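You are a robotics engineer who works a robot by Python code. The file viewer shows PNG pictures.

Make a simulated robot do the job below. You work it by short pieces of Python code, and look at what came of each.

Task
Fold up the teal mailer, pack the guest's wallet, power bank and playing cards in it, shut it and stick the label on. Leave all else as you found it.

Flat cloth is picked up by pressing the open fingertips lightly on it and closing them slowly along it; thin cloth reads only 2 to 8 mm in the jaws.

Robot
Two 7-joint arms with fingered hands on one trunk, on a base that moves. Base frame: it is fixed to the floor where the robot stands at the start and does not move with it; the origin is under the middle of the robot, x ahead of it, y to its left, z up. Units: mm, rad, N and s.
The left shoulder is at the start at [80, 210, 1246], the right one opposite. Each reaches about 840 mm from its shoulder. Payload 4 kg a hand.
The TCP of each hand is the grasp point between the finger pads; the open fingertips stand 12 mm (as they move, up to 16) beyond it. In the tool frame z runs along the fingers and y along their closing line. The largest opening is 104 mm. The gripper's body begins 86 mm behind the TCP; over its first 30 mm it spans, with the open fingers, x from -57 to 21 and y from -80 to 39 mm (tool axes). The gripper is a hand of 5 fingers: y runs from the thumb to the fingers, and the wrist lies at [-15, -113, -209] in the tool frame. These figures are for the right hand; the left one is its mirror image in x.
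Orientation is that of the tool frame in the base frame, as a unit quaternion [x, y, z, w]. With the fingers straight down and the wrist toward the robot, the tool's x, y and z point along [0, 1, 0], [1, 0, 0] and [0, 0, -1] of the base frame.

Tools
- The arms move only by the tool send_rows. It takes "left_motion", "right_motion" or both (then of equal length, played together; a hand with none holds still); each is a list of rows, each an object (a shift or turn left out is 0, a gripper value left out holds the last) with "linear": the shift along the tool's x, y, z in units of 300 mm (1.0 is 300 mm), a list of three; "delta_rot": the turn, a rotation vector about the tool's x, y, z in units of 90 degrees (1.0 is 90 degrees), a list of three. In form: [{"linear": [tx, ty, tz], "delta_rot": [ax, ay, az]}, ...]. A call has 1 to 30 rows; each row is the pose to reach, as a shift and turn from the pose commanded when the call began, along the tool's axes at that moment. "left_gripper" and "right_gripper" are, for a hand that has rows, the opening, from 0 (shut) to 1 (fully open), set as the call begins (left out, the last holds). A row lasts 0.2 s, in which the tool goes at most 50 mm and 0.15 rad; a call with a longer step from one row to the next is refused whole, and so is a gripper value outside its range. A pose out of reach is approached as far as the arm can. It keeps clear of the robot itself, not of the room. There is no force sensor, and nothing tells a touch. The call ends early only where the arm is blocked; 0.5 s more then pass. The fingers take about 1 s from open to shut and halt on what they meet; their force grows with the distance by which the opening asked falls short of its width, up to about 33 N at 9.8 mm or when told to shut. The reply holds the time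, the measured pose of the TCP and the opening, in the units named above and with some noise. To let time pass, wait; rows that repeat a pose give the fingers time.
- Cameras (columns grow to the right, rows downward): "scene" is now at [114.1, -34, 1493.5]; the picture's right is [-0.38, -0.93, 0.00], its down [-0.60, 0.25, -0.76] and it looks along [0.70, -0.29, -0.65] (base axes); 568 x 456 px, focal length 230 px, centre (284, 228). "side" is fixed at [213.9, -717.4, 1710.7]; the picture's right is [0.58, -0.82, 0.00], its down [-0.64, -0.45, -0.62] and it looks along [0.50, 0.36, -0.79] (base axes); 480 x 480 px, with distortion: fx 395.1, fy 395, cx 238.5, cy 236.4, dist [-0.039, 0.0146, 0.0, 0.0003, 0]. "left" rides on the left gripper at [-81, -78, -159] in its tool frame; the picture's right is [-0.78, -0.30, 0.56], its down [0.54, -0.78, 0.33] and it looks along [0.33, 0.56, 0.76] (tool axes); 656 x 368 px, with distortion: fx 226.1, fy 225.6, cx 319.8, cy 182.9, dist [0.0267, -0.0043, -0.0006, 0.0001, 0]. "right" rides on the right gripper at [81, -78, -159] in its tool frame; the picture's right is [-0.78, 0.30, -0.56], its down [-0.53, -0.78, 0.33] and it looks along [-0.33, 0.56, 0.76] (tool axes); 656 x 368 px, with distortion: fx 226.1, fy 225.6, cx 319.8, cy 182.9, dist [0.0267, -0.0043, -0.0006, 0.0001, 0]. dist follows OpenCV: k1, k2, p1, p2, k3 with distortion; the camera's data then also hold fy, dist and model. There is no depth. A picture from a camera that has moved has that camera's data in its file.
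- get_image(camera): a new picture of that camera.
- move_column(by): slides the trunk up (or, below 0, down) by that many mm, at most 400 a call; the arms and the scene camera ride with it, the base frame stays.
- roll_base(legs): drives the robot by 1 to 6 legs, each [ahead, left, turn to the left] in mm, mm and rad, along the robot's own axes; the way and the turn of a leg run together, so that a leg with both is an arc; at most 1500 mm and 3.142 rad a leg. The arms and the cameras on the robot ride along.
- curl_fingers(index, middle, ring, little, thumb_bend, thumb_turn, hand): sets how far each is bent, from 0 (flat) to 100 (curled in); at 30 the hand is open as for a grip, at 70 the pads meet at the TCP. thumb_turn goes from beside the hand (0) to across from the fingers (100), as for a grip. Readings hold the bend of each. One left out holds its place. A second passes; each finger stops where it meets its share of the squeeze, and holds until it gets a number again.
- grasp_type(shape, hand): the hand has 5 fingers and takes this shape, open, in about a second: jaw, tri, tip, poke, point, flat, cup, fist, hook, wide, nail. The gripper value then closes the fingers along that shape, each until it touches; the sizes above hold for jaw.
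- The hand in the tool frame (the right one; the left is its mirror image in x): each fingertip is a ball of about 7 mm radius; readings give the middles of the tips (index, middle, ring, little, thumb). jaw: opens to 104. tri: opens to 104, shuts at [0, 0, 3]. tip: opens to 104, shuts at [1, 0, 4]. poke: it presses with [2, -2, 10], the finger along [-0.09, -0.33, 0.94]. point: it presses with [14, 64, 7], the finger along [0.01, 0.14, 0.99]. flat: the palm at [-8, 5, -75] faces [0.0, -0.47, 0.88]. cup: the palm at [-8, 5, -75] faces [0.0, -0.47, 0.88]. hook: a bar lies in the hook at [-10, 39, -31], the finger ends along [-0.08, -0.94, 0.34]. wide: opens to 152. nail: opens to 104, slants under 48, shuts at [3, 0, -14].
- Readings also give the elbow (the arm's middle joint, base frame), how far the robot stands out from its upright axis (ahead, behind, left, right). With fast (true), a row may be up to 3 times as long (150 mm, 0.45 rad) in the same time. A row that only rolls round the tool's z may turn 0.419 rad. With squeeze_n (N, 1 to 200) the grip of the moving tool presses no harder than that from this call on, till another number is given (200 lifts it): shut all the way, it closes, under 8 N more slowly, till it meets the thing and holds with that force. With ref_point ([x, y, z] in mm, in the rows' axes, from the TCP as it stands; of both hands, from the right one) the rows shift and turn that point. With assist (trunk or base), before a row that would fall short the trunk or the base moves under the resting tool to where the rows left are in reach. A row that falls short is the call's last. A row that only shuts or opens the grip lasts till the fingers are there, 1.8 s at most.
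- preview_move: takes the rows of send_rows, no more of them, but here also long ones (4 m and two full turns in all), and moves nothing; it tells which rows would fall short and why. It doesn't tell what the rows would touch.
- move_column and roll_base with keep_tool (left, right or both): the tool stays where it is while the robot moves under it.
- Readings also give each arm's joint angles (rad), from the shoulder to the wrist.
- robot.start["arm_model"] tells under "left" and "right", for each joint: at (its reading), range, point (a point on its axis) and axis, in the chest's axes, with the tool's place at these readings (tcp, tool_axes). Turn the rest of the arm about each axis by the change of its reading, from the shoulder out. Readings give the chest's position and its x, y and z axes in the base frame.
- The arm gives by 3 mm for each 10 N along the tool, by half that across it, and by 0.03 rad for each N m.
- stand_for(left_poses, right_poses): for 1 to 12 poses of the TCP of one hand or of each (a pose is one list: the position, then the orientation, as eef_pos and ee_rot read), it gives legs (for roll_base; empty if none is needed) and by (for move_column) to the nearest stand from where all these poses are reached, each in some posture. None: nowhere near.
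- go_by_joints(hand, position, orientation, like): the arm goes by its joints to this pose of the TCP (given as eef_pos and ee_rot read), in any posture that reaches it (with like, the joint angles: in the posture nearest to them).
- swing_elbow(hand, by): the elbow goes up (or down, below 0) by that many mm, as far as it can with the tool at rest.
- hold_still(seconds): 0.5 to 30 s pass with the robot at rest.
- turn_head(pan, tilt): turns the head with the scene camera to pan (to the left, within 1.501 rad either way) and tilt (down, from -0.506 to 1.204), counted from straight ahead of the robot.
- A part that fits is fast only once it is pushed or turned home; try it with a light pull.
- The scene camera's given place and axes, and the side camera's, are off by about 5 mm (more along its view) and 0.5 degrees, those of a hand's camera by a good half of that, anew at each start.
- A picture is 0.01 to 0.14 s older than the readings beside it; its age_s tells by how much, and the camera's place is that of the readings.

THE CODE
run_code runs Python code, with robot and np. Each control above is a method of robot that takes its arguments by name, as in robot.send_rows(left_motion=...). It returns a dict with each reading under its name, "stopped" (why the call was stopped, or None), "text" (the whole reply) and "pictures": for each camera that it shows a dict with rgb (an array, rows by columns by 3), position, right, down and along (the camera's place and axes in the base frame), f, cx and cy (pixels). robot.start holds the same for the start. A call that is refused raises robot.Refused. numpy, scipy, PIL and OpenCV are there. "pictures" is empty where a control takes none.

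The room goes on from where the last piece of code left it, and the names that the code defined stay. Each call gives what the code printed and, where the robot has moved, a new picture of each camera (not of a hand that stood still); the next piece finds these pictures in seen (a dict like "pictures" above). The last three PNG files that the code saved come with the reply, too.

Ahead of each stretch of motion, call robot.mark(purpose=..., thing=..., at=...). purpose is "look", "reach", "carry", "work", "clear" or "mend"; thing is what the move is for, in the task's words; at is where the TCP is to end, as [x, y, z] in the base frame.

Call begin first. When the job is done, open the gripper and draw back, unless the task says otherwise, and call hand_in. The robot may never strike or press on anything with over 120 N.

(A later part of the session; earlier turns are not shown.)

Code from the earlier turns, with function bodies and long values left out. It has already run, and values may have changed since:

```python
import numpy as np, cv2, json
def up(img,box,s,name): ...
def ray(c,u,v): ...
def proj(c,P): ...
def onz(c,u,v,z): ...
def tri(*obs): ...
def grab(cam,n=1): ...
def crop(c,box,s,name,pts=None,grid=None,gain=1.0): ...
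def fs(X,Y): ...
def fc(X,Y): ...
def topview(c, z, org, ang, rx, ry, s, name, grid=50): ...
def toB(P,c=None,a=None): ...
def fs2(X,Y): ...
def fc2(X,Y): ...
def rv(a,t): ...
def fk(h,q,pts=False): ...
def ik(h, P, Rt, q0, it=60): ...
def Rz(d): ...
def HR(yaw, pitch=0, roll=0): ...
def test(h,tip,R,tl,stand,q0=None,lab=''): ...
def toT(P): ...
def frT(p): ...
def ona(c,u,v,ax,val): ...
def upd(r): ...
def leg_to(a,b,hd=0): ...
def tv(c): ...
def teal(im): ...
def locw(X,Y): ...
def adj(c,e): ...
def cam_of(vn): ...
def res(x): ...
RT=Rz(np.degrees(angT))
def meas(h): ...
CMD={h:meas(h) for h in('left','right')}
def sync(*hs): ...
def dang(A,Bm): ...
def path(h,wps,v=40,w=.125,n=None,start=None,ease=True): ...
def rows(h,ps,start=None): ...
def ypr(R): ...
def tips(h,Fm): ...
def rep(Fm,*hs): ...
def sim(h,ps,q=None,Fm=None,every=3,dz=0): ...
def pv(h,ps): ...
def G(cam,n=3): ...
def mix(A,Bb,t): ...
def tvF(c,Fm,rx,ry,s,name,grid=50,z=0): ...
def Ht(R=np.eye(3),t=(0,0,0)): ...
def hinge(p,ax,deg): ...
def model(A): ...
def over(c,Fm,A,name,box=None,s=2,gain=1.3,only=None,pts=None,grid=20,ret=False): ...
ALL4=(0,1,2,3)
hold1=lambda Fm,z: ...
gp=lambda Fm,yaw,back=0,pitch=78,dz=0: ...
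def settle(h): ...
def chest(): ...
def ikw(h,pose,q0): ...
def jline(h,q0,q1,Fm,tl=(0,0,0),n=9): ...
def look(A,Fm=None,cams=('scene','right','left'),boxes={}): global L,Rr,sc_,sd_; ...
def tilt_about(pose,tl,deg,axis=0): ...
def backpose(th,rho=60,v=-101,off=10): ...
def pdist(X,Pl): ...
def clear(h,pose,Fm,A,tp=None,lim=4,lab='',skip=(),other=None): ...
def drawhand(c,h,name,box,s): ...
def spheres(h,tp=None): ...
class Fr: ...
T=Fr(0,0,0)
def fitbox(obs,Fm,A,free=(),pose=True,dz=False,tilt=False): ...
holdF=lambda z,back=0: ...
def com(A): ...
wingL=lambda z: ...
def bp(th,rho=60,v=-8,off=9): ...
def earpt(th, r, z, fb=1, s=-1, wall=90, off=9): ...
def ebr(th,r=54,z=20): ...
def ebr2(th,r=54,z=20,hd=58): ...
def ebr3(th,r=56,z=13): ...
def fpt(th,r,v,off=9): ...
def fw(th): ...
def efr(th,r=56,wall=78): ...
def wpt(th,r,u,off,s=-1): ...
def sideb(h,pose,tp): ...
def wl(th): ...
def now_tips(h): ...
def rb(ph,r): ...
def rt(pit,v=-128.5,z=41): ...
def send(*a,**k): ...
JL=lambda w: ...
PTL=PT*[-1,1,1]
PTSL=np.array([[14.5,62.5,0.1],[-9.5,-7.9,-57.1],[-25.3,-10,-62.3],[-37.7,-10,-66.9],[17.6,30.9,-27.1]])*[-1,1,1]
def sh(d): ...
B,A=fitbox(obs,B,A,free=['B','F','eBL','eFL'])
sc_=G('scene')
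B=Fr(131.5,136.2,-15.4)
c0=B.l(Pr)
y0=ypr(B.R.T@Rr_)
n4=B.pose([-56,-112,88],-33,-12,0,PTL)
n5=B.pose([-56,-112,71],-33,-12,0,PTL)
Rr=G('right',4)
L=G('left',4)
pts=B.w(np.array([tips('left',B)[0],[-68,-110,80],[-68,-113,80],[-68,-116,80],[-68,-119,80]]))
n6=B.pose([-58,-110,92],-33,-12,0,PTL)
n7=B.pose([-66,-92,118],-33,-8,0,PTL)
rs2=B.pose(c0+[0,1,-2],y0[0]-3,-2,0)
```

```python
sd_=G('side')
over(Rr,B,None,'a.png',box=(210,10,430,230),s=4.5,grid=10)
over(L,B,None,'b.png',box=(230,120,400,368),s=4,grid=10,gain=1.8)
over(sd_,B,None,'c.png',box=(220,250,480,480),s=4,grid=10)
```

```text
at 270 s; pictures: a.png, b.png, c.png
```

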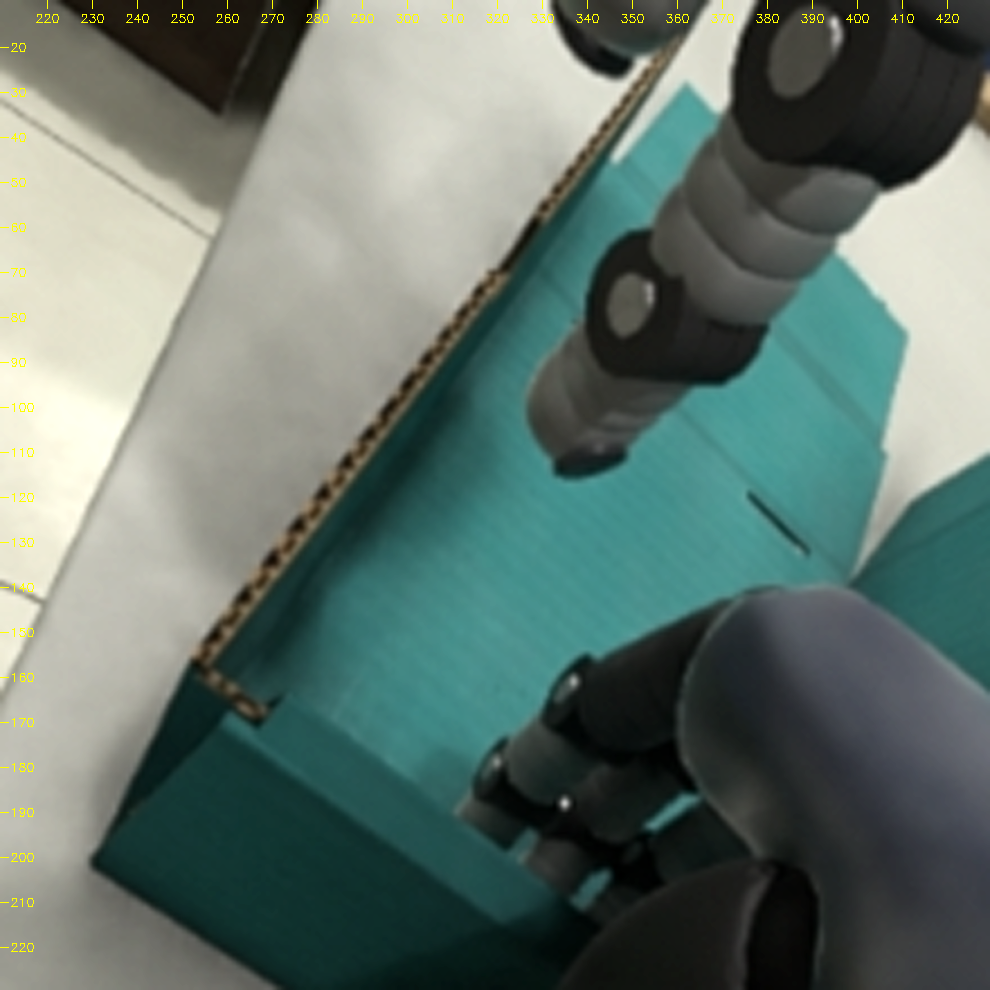

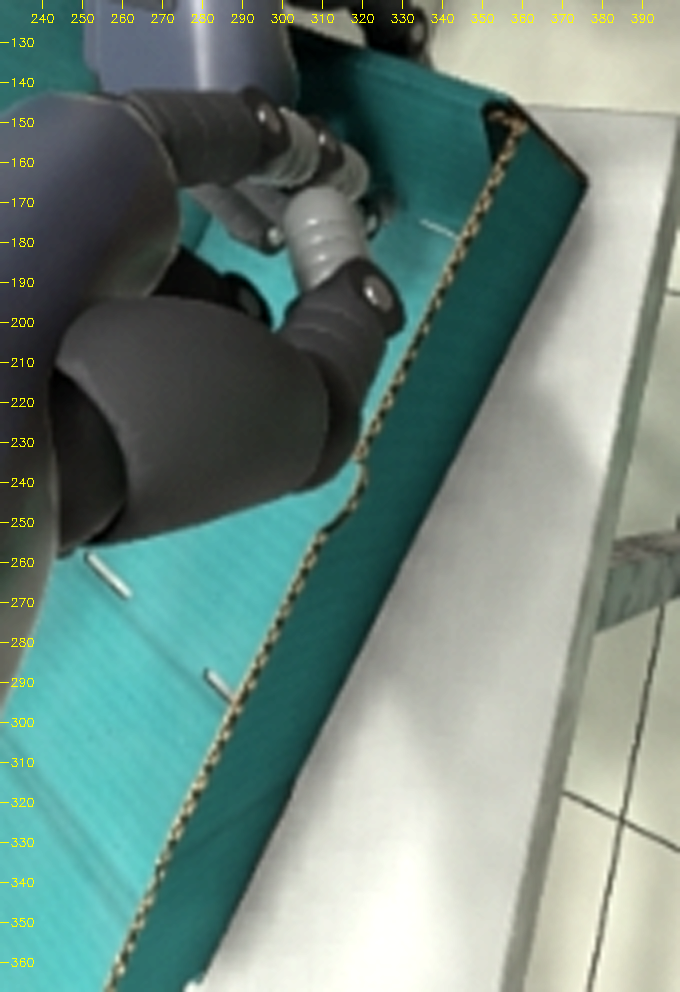

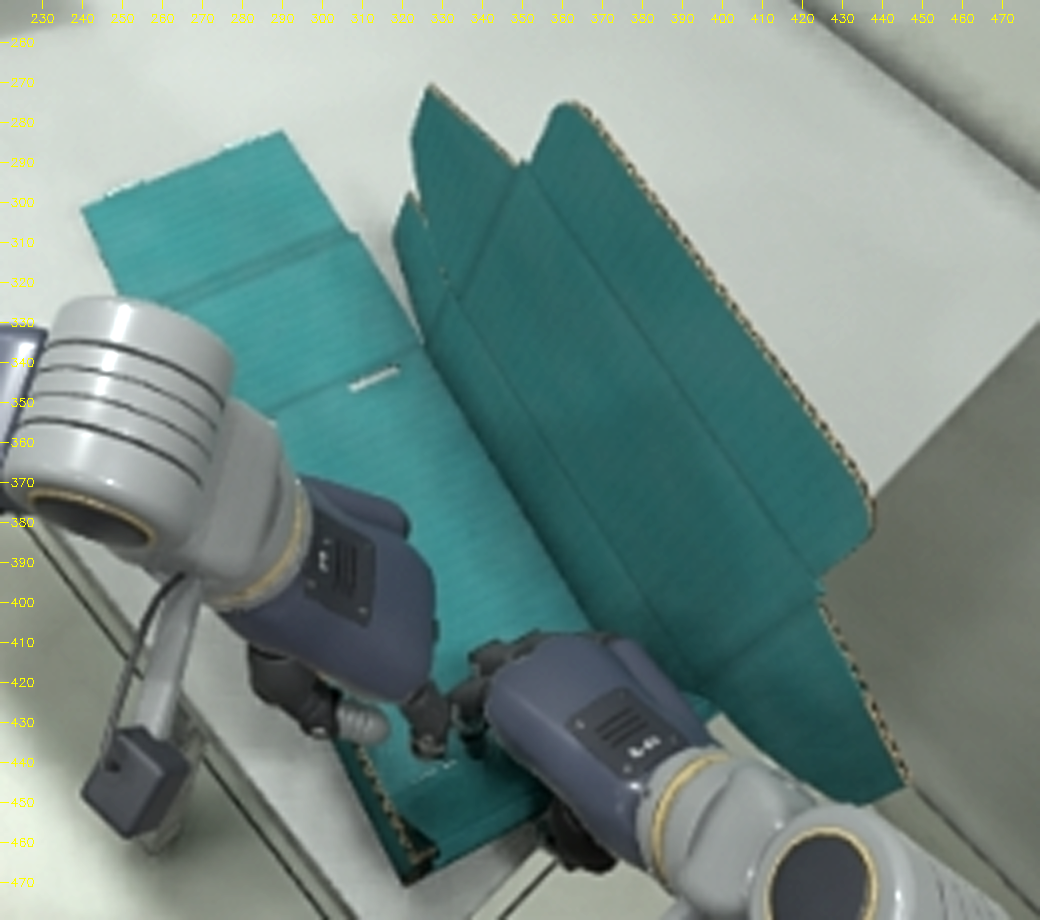

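```python
A.update(oR=88,sR=70,iR=88,F=83,B=87)
obs=[(Rr,(230,201),'base',0),(Rr,(253.5,156),'F',1),(Rr,(362.3,28),'iL',1),(Rr,(411,83.5),'iL',10),(Rr,(382.5,126),'slotL1',ALL4),(Rr,(260,167.5),'oR',1),
(L,(376,165),'base',0),(L,(360.5,150),'F',1),(L,(256.5,263.3),'slotL1',ALL4),(L,(357,144),'oR',1),
(sd_,(239.5,301.5),'iL',1),(sd_,(290,282),'iL',10),(sd_,(327,270.5),'fL',5),(sd_,(447.5,445),'fR',5),(sd_,(321,470),'base',0),(sd_,(313,344),'slotL1',ALL4)]
B,A=fitbox(obs,B,A,free=('F','B','oR'))
X=tri((L,335,175),(sd_,333,440.3));print(X,B.l(X[0]))
rep(B)
over(L,B,A,'b.png',box=(290,110,400,220),s=9,grid=10,gain=1.8)
```

```text
Fr(127.6,123.4,-14.4,z-0.0,rx-0.0,ry-0.0) {'F': 83.3, 'B': 89.6, 'oR': 87.8} res [1.1, -0.6, 0.5, -0.0, 0.1, -1.5, 1.1, 0.1, 1.0, 0.1, 0.6, 0.1, 0.8, 0.4, 1.0, -0.2, -0.2, 0.0, 0.6, -0.3, -0.5, 0.7, -0.3, 0.4, 0.5, 0.3, 0.0, 0.7, -0.4, 1.4, 0.3, 0.6]
(array([ 456.3, -780.4,  851.6]), [0.2, 0.2]) [-28.  -80.9   9.3]
left tcp [-109.5  -32.3  128.5] ypr [-33.9  -8.   -0.1] dev [ 0.7 -1.   1.3] 0.001 w 0.3 [29.0, 100.0, 100.0, 100.0, 99.0, 88.0] 
   tips [[-66.4, -77.6, 119.2], [-103.2, -24.5, 186.4], [-95.1, -10.4, 191.6], [-90.1, -1.3, 195.7], [-90.0, -65.6, 150.3]] 
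   q [0.152, 0.71, -0.84, 1.892, 0.6, -1.782, 0.152] elbow [-133.9  388.5  144.2]
right tcp [  -7.8 -105.2   31.7] ypr [93.9 -2.1 -0.1] dev [ 1.2 -0.3  0.7] 0.004 w 30.5 [58.0, 58.0, 60.0, 60.0, 58.0, 100.0] 
   tips [[-14.9, -82.9, 26.6], [0.7, -81.1, 28.7], [18.1, -82.7, 31.3], [32.5, -79.0, 43.1], [-6.5, -127.3, 30.3]] 
   q [0.428, 0.564, -0.593, 1.478, 0.881, -1.656, -1.035] elbow [-177.8 -148.8  116.5]
at 270 s; pictures: b.png
```

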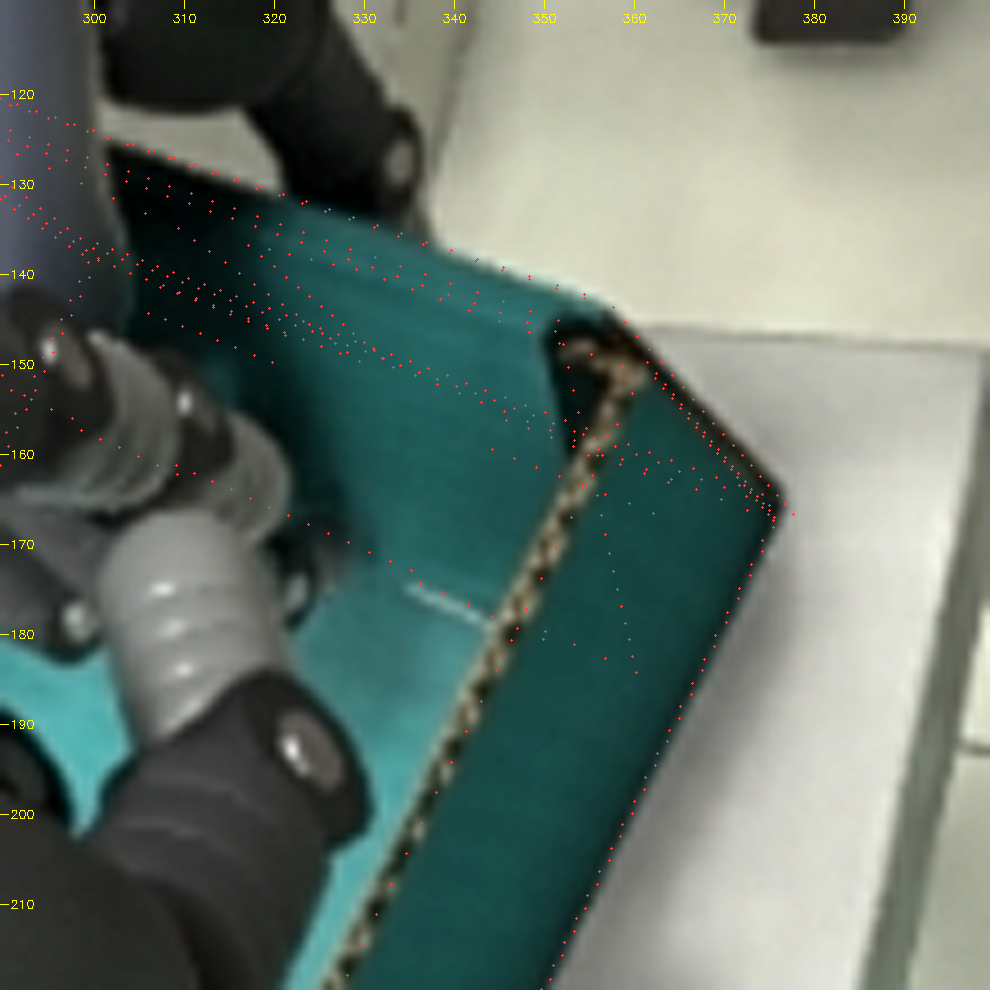

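```python
d1=B.pose([-8,-105,16.5],95,0,0)
d2=B.pose([-8,-106,15.5],98,7,0)
clear('right',d1,B,A,skip=('eFR','eBR'));sim('right',[d1,d2])
robot.mark(purpose='mend',thing='tabs of the right side wall',at=d2[0].tolist())
send(right=path('right',[d1],n=3,ease=False))
rep(B,'right')
send(right=path('right',[d2],n=4,ease=False)+[d2]*6,rg=0)
rep(B,'right')
HIST={}
def snap(tag,cams=('left','right','side')):
    global L,Rr,sd_,sc_
    d={k:G(k,4) for k in cams};HIST[tag]=d
    L=d.get('left',L);Rr=d.get('right',Rr);sd_=d.get('side',sd_);sc_=d.get('scene',sc_)
snap('lowpinch')
over(L,B,None,'a.png',box=(290,110,400,220),s=9,grid=10,gain=1.8)
over(Rr,B,None,'b.png',box=(210,10,430,230),s=4.5,grid=10)
over(sd_,B,None,'c.png',box=(220,250,480,480),s=4,grid=10)
```

```text
{'idxD:base': 4, 'thM:oR': 0, 'thD:oR': 0, 'thM:sR': -1, 'idxD:iR': -7, 'midD:iR': -4, 'ringD:iR': -4, 'litD:iR': 4}
0 err 0 0.00 [0.44, 0.55, -0.58, 1.42, 0.91, -1.62, -1.11] el [-184. -147.  117.] wr [ 90. -91. 226.]
1 err 0 0.00 [0.47, 0.53, -0.55, 1.37, 1.03, -1.62, -1.24] el [-191. -149.  114.] wr [  93. -116.  209.]
right tcp [  -8.1 -105.4   16.1] ypr [94.9 -0.2 -0.2] dev [-0.1 -0.4 -0.4] 0.005 w 27.6 [58.0, 61.0, 62.0, 63.0, 61.0, 100.0] 
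   tips [[-16.4, -82.4, 11.9], [0.5, -84.9, 12.7], [17.7, -85.3, 15.8], [31.6, -83.1, 27.7], [-6.5, -123.1, 14.2]] 
   q [0.44, 0.539, -0.586, 1.445, 0.901, -1.625, -1.103] elbow [-189.4 -144.7  110.8]
right tcp [  -8.7 -106.3   14.9] ypr [98.3  6.7  0.4] dev [-0.7 -0.3 -0.6] 0.010 w 12.8 [64.0, 68.0, 70.0, 67.0, 68.0, 100.0] 
   tips [[-17.2, -91.6, 14.1], [1.2, -93.5, 14.0], [16.4, -94.4, 16.7], [31.2, -88.0, 27.7], [-10.8, -110.1, 14.5]] 
   q [0.468, 0.529, -0.543, 1.384, 1.021, -1.628, -1.237] elbow [-190.8 -148.3  113.4]
at 274 s; pictures: scene, right, side, a.png, b.png, c.png
```

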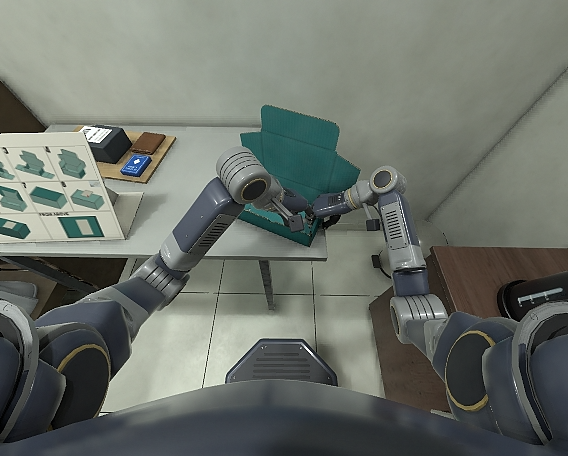

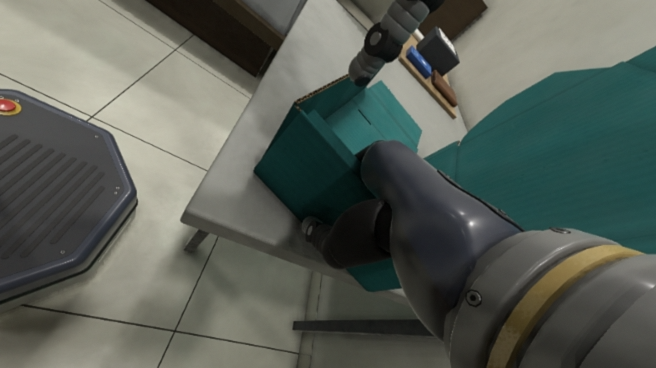

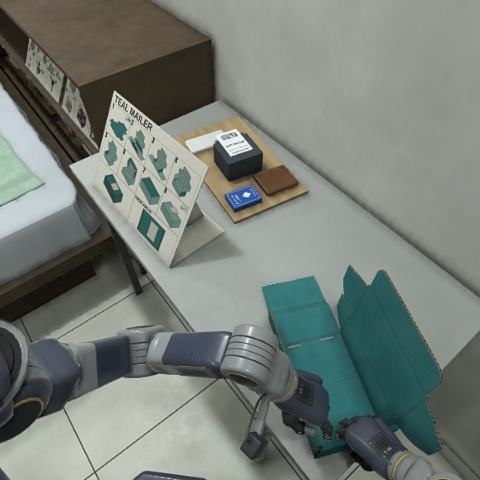

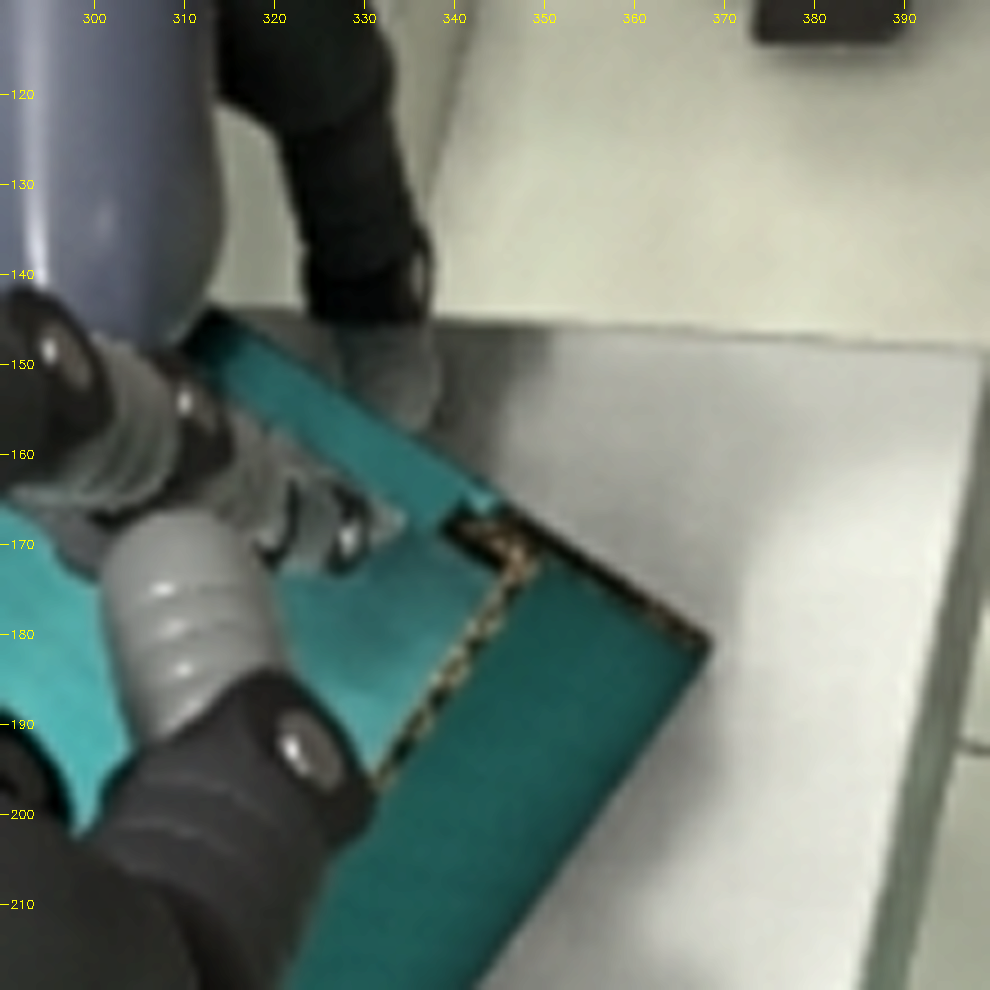

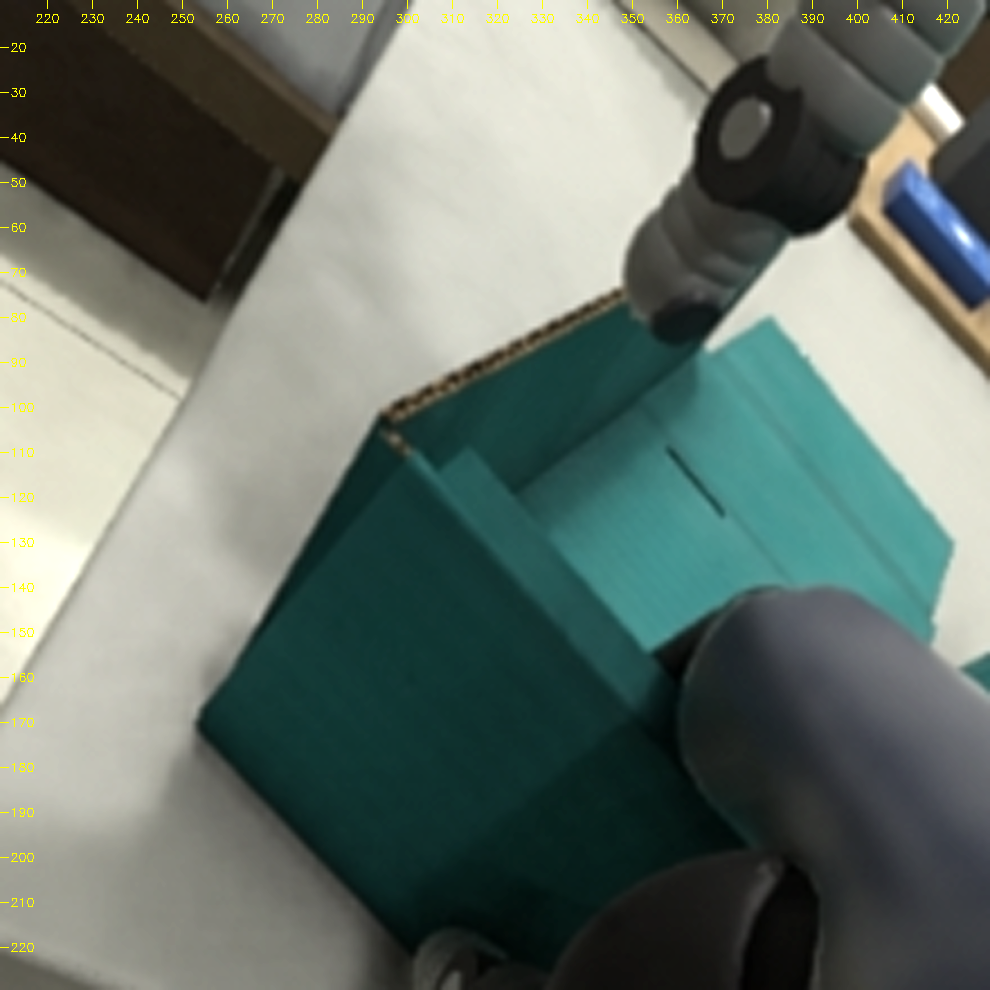

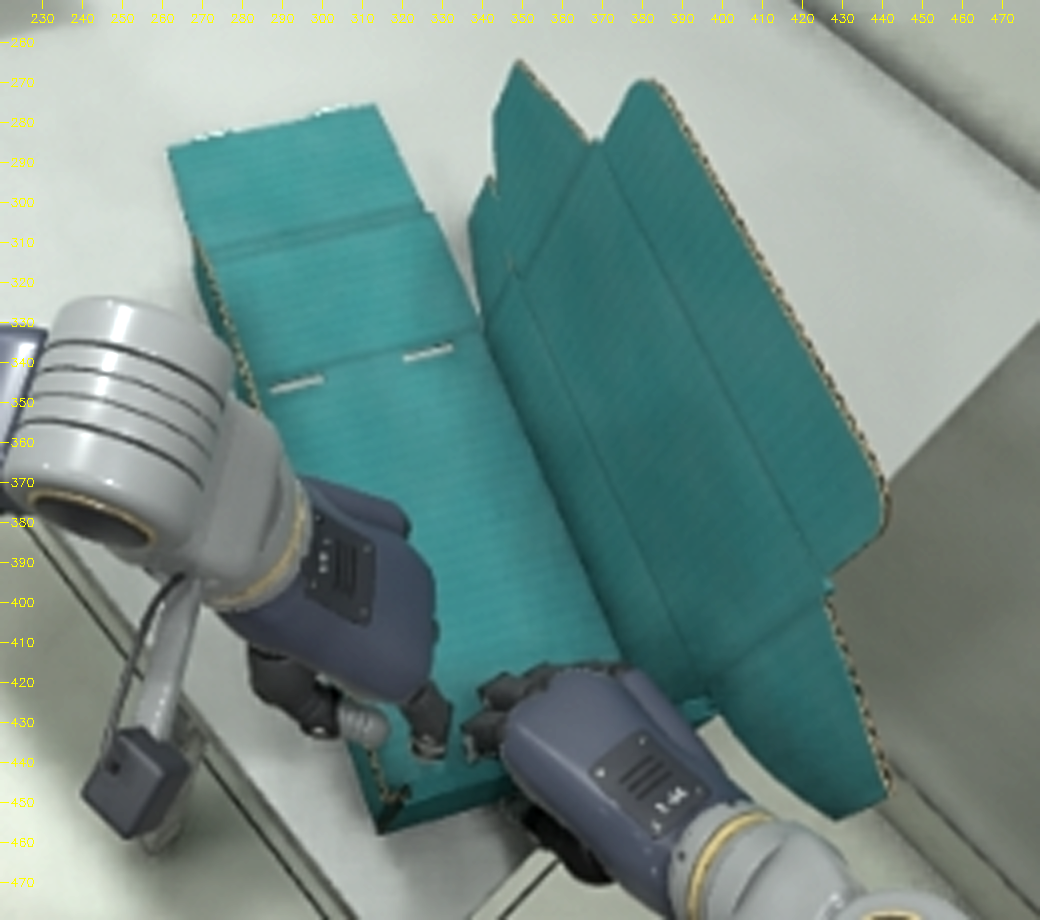

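```python
A.update(oR=90,sR=85,iR=95)
obs=[(Rr,(253.5,170.5),'base',0),(Rr,(294.5,101.5),'F',1),(Rr,(381,80),'iL',1),(Rr,(421.5,131),'iL',10),(Rr,(364,116.5),'slotL-1',ALL4),(Rr,(301,110.5),'oR',1),
(L,(368,181.5),'base',0),(L,(348,172),'F',1),(L,(344,165.5),'oR',1),
(sd_,(261,286),'iL',1),(sd_,(313,275.3),'iL',10),(sd_,(349,264.5),'fL',5),(sd_,(442.5,448),'fR',5),(sd_,(315,457.5),'base',0),(sd_,(326.3,337.5),'slotL1',ALL4),(sd_,(293.7,345.5),'slotL-1',ALL4)]
B2,A2=fitbox(obs,B,A,free=('F','B','oR'),tilt=True)
rep(B2,'right');print(B2.l(L['position']))
pts=B2.w(np.array([[-73,-109.5,z] for z in (79,60,40,20,0)]+[[u,-109.5,0] for u in (-57,-41,-25)]))
over(L,B2,None,'a.png',box=(315,150,375,195),s=16,grid=10,gain=2,pts=pts)
over(L,B2,A2,'b.png',box=(290,110,400,220),s=9,grid=10,gain=1.8)
```

```text
Fr(148.6,129.1,-24.2,z1.0,rx-0.2,ry0.6) {'F': 82.7, 'B': 89.6, 'oR': 88.8} res [1.1, -0.5, 0.2, 0.4, -0.3, 0.1, 0.3, 0.2, 0.4, 0.4, 0.8, -0.0, 0.1, 0.1, 1.2, -0.4, 1.2, -0.1, -0.7, 0.6, -0.2, 0.1, 0.3, -0.1, -0.2, 0.1, -0.9, 0.2, 0.3, 0.1, -0.4, 0.1]
right tcp [  -7.4 -120.2   13.3] ypr [108.1   6.8  -0.2] dev [-0.7 -0.5 -0.6] 0.010 w 12.8 [64.0, 68.0, 70.0, 67.0, 68.0, 100.0] 
   tips [[-18.2, -107.1, 12.4], [0.3, -105.8, 12.6], [15.4, -104.1, 15.4], [28.8, -95.4, 26.6], [-8.8, -124.2, 12.9]] 
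   q [0.468, 0.529, -0.543, 1.384, 1.021, -1.628, -1.237] elbow [-190.8 -148.3  113.4]
[-206.  -117.2  293.7]
at 274 s; pictures: a.png, b.png
```

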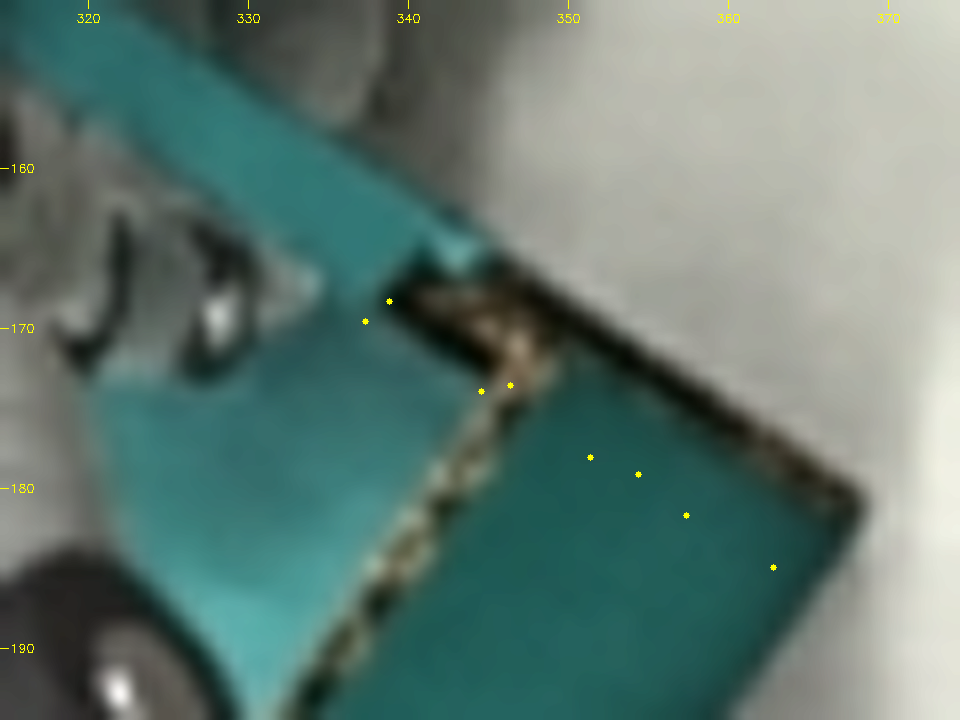

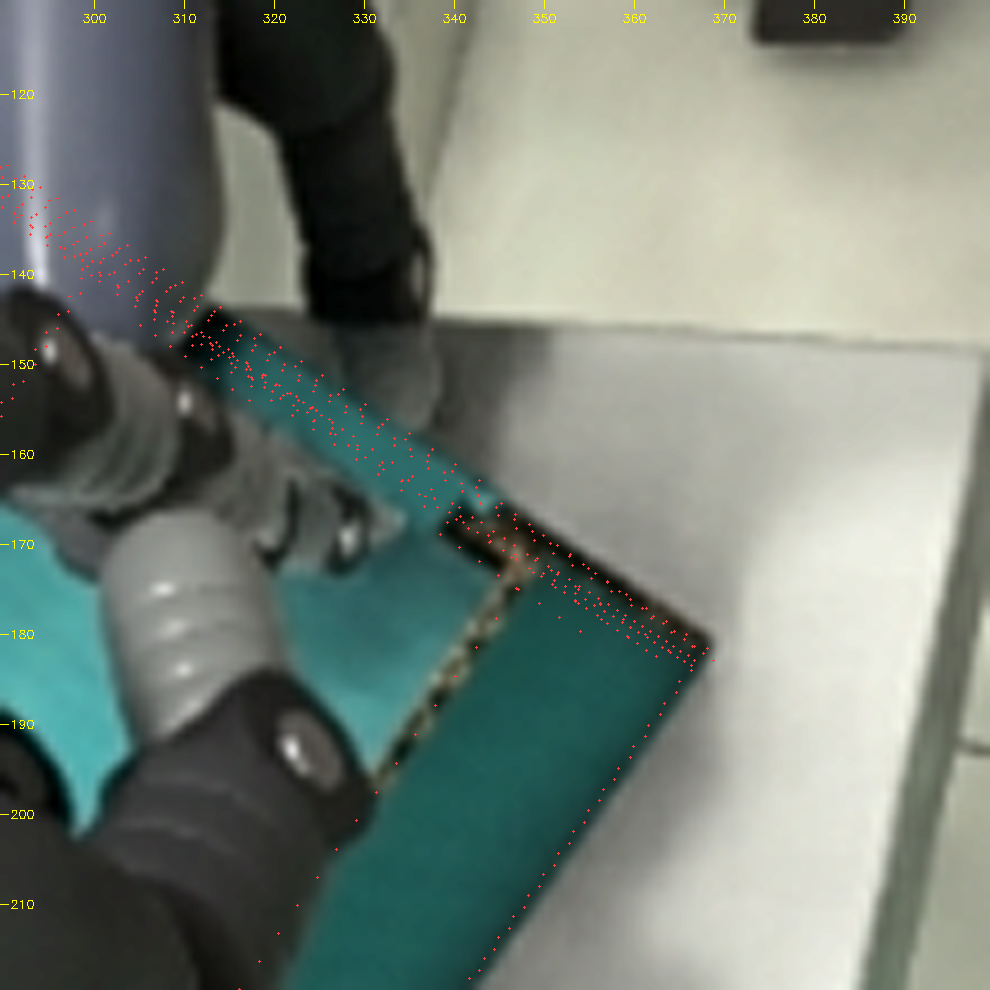

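```python
B,A=Fr(148.6,129.1,-24.2),A2
def carry(pose,F0,F1):
    P,R=pose;return (F1.w(F0.l(P)),F1.R@F0.R.T@R)
Bn=Fr(140,140,-4)
rN=carry(CMD['right'],B,Bn);print(T.l(CMD['right'][0]),T.l(rN[0]))
sim('right',path('right',[rN]))
for hd,pit,tp_ in((-80,5,(-38,-25,45)),(-85,0,(-35,-35,35))):
    lv=Bn.pose(tp_,hd,pit,0,PTL)
    clear('left',lv,Bn,A,PTSL,lim=12,other=(rN,None));sim('left',path('left',[lv]),every=20)
    print('cam',Bn.l(lv[0]+lv[1]@np.array([-81,-78,-159])))
```

```text
[93.5 22.7 15.5] [125.   21.1  15.5]
0 err 0 0.00 [0.45, 0.58, -0.54, 1.31, 1.06, -1.64, -1.3] el [-178. -151.  121.] wr [ 108. -116.  209.]
3 err 0 0.00 [0.34, 0.8, -0.57, 0.97, 1.17, -1.72, -1.58] el [-121. -155.  160.] wr [ 172. -110.  209.]
 {}
0 err 0 0.00 [0.2, 0.69, -0.84, 1.86, 0.63, -1.72, 0.04] el [-141.  394.  140.] wr [-20. 205. 340.]
6 err 0 0.00 [0.4, 0.7, -0.78, 1.33, 1.12, -1.47, -1.03] el [-152.  427.  142.] wr [109. 313. 239.]
cam [-130.5  114.7  191.7]
 {}
0 err 0 0.00 [0.19, 0.69, -0.84, 1.85, 0.64, -1.72, 0.04] el [-138.  393.  142.] wr [-18. 203. 341.]
6 err 0 0.00 [0.31, 0.78, -0.8, 1.23, 1.12, -1.49, -1.06] el [-126.  419.  159.] wr [129. 284. 245.]
cam [-113.8   98.9  194.5]
at 274 s; pictures: none, as the robot has not moved
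```

```python
lv1=Bn.pose((-42,-42,108),-70,-2,0,PTL);lv=Bn.pose((-35,-35,40),-85,0,0,PTL)
pl=path('left',[lv1,lv],v=30,w=.11);N=len(pl)
pr=path('right',[rN],n=N-2)+[rN]*2
def boxof(pose,pose0,F0):
    Rw=pose[1]@pose0[1].T@F0.R;o=pose[0]+pose[1]@pose0[1].T@(F0.o-pose0[0]);x=T.l(o);M=RT.T@Rw
    return Fr(x[0],x[1],np.degrees(np.arctan2(M[1,0],M[0,0])))
for i in range(N): clear('left',pl[i],boxof(pr[i],CMD['right'],B),A,PTSL,lim=8,lab=str(i),other=(pr[i],None))
```

```text
0 {}
1 {}
2 {}
3 {}
4 {}
5 {}
6 {}
7 {}
at 274 s; pictures: none, as the robot has not moved
```

```python
robot.mark(purpose='carry',thing='teal mailer',at=rN[0].tolist())
send(left=pl,right=pr)
B=Bn;rep(B)
snap('view1')
over(L,B,None,'a.png',box=(280,60,440,200),s=6.5,grid=10,gain=1.6)
over(Rr,B,A,'b.png',box=(210,10,430,230),s=4.5,grid=10)
over(sd_,B,A,'c.png',box=(220,250,480,480),s=4,grid=10)
```

```text
left tcp [-23.7  27.4  40.5] ypr [-84.9   0.4  -0.1] dev [ 2.6 -0.9  0. ] 0.006 w 0.3 [29.0, 100.0, 100.0, 100.0, 99.0, 88.0] 
   tips [[-31.7, -35.3, 40.2], [-14.4, 35.8, 97.9], [1.7, 39.1, 102.9], [11.8, 41.6, 106.8], [-37.6, -5.2, 67.1]] 
   q [0.298, 0.775, -0.768, 1.257, 1.1, -1.513, -1.051] elbow [-127.4  415.1  157.4]
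right tcp [  -7.4 -120.7   15.1] ypr [107.7   7.    0.4] dev [-0.7 -1.1 -0.4] 0.007 w 12.2 [66.0, 68.0, 70.0, 67.0, 68.0, 100.0] 
   tips [[-12.1, -107.5, 14.6], [0.8, -106.1, 14.3], [15.4, -104.8, 16.9], [29.0, -96.1, 28.0], [-5.5, -126.1, 14.2]] 
   q [0.356, 0.794, -0.586, 0.991, 1.182, -1.724, -1.566] elbow [-124.9 -155.7  160.4]
at 276 s; pictures: scene, right, left, side, a.png, b.png, c.png
```

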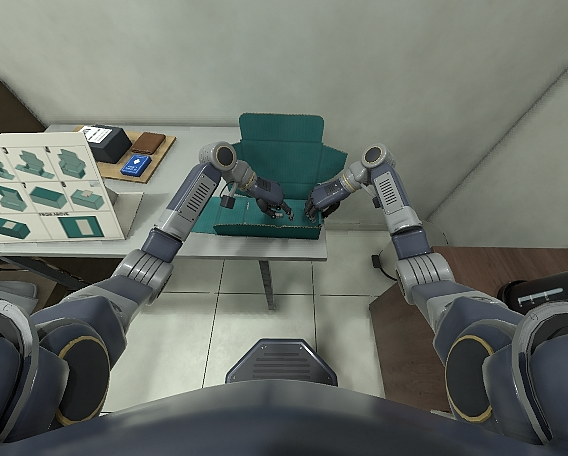

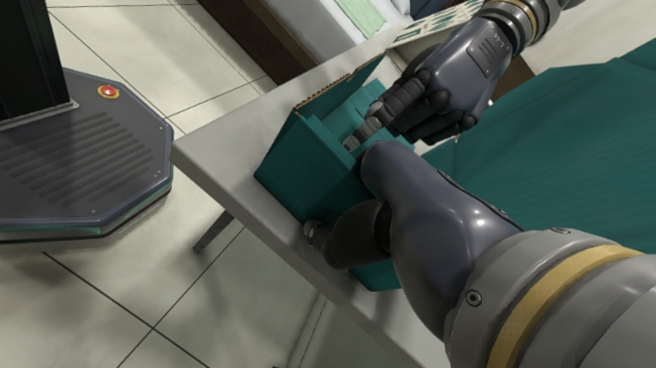

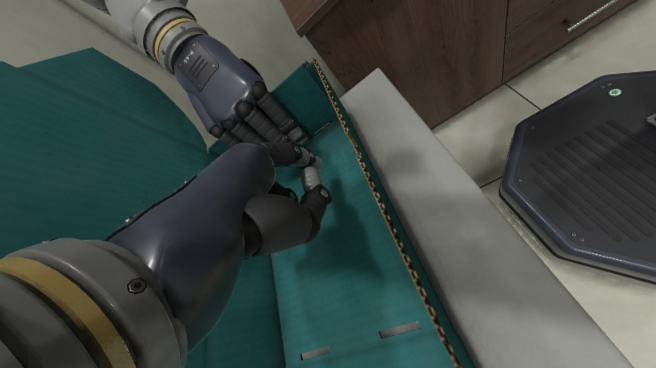

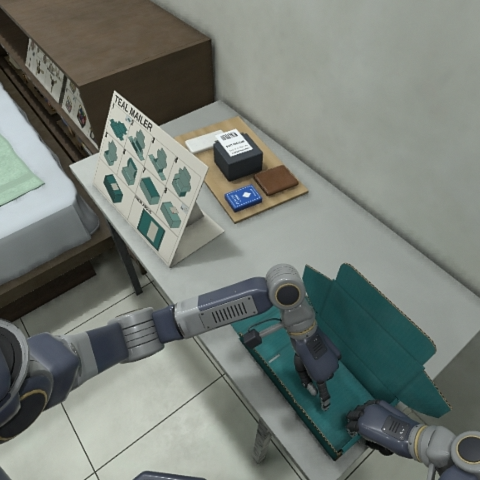

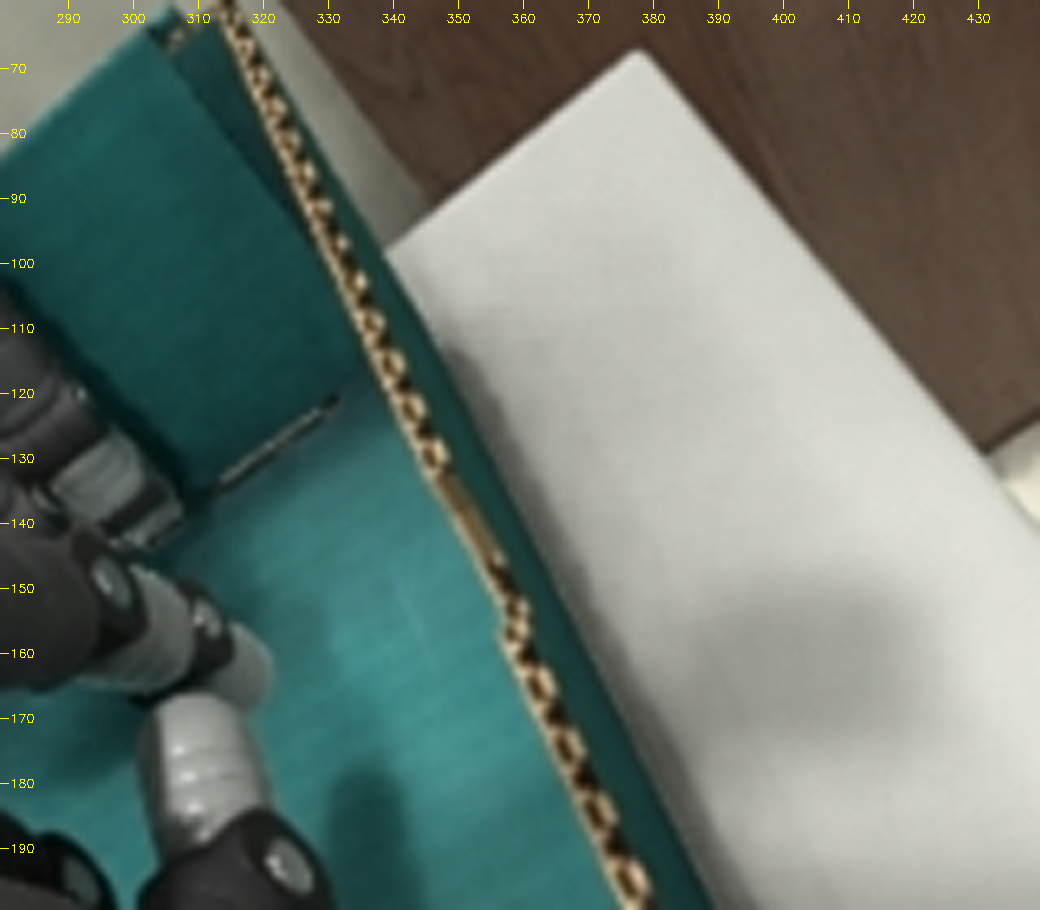

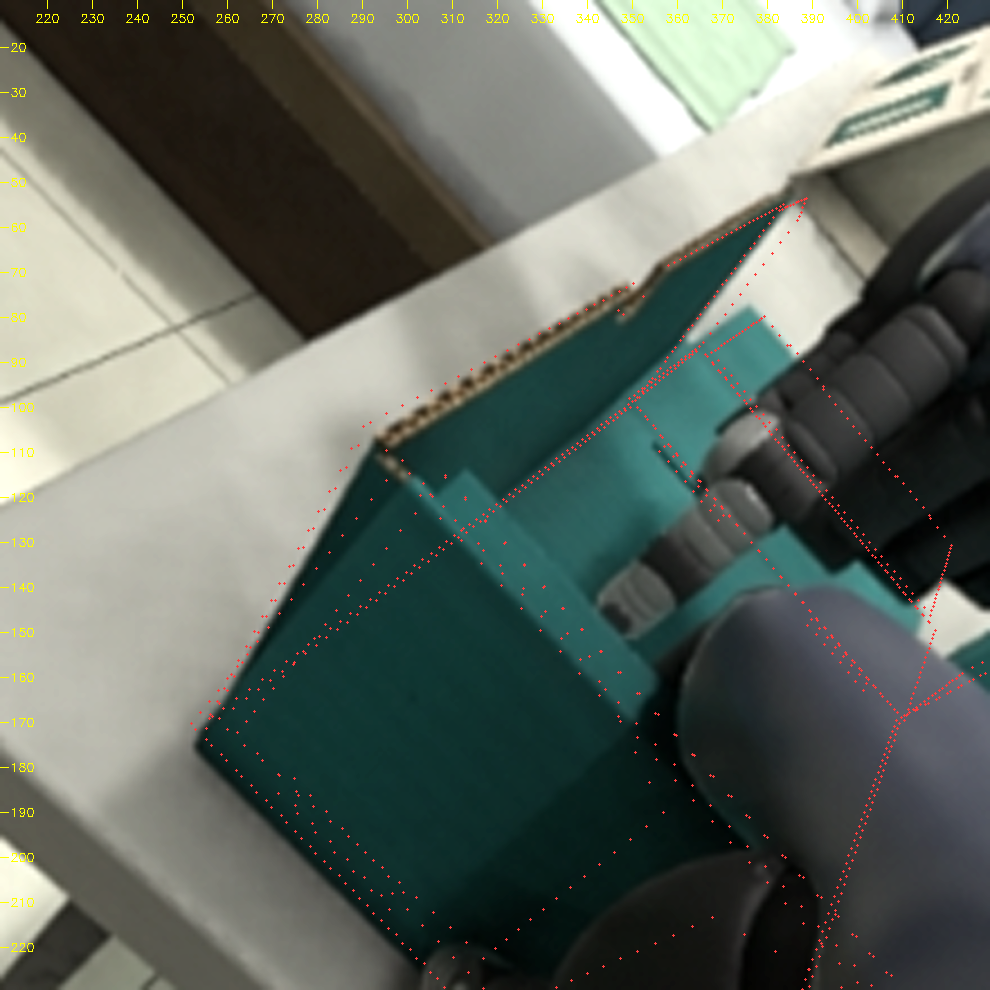

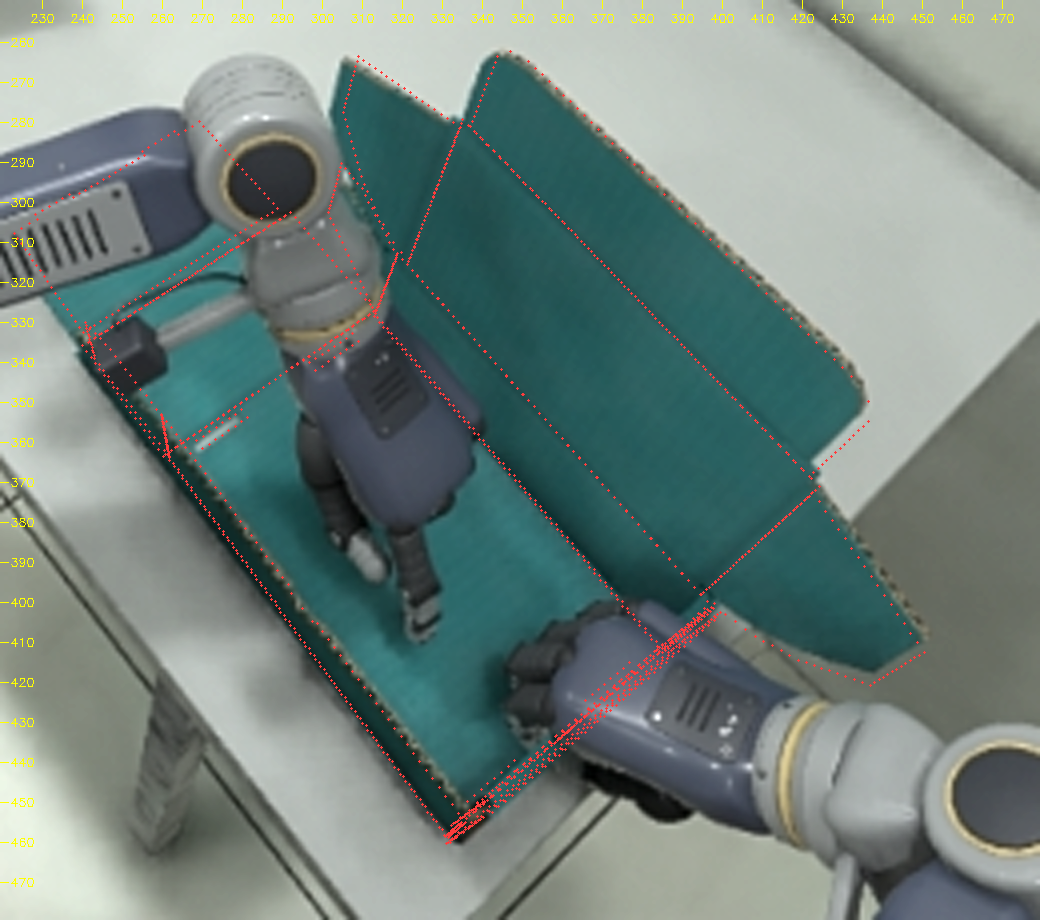

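```python
L=G('left',12);HIST['view1']['left']=L
obs=[(Rr,(253,175),'base',0),(Rr,(293.5,108),'F',1),(Rr,(376.5,77.5),'iL',1),(Rr,(362,117),'slotL-1',ALL4),(Rr,(300,115.5),'oR',1),
(L,(400,329.5),'slotL-1',ALL4),(L,(315,353.5),'slotL1',ALL4),(L,(314,59),'F',1),
(sd_,(306,264),'fL',5),(sd_,(451.5,408.5),'fR',5),(sd_,(333,460),'base',0),(sd_,(273.5,357.7),'slotL-1',ALL4)]
B2,A2=fitbox(obs,B,A,free=('F','B','oR'),tilt=True)
over(L,B2,None,'a.png',box=(300,105,350,150),s=20,grid=10,gain=2.4)
over(L,B2,A2,'b.png',box=(300,105,350,150),s=20,grid=10,gain=2.4,only=('slotR-1','iR'))
over(L,B2,A2,'c.png',box=(280,300,440,368),s=7,grid=10,gain=1.6,only=('slotL-1','slotL1','base'))
```

```text
Fr(139.1,140.9,-2.5,z-1.0,rx-0.2,ry-0.0) {'F': 83.5, 'B': 89.0, 'oR': 89.0} res [0.6, -0.5, 0.4, 0.5, -0.4, 0.1, -1.0, -1.2, 0.1, 0.2, 0.1, -0.0, -0.7, -0.4, 0.9, -0.3, 0.6, -0.3, -0.6, 0.1, 0.3, 0.1, 0.3, 0.3]
at 276 s; pictures: a.png, b.png, c.png
```

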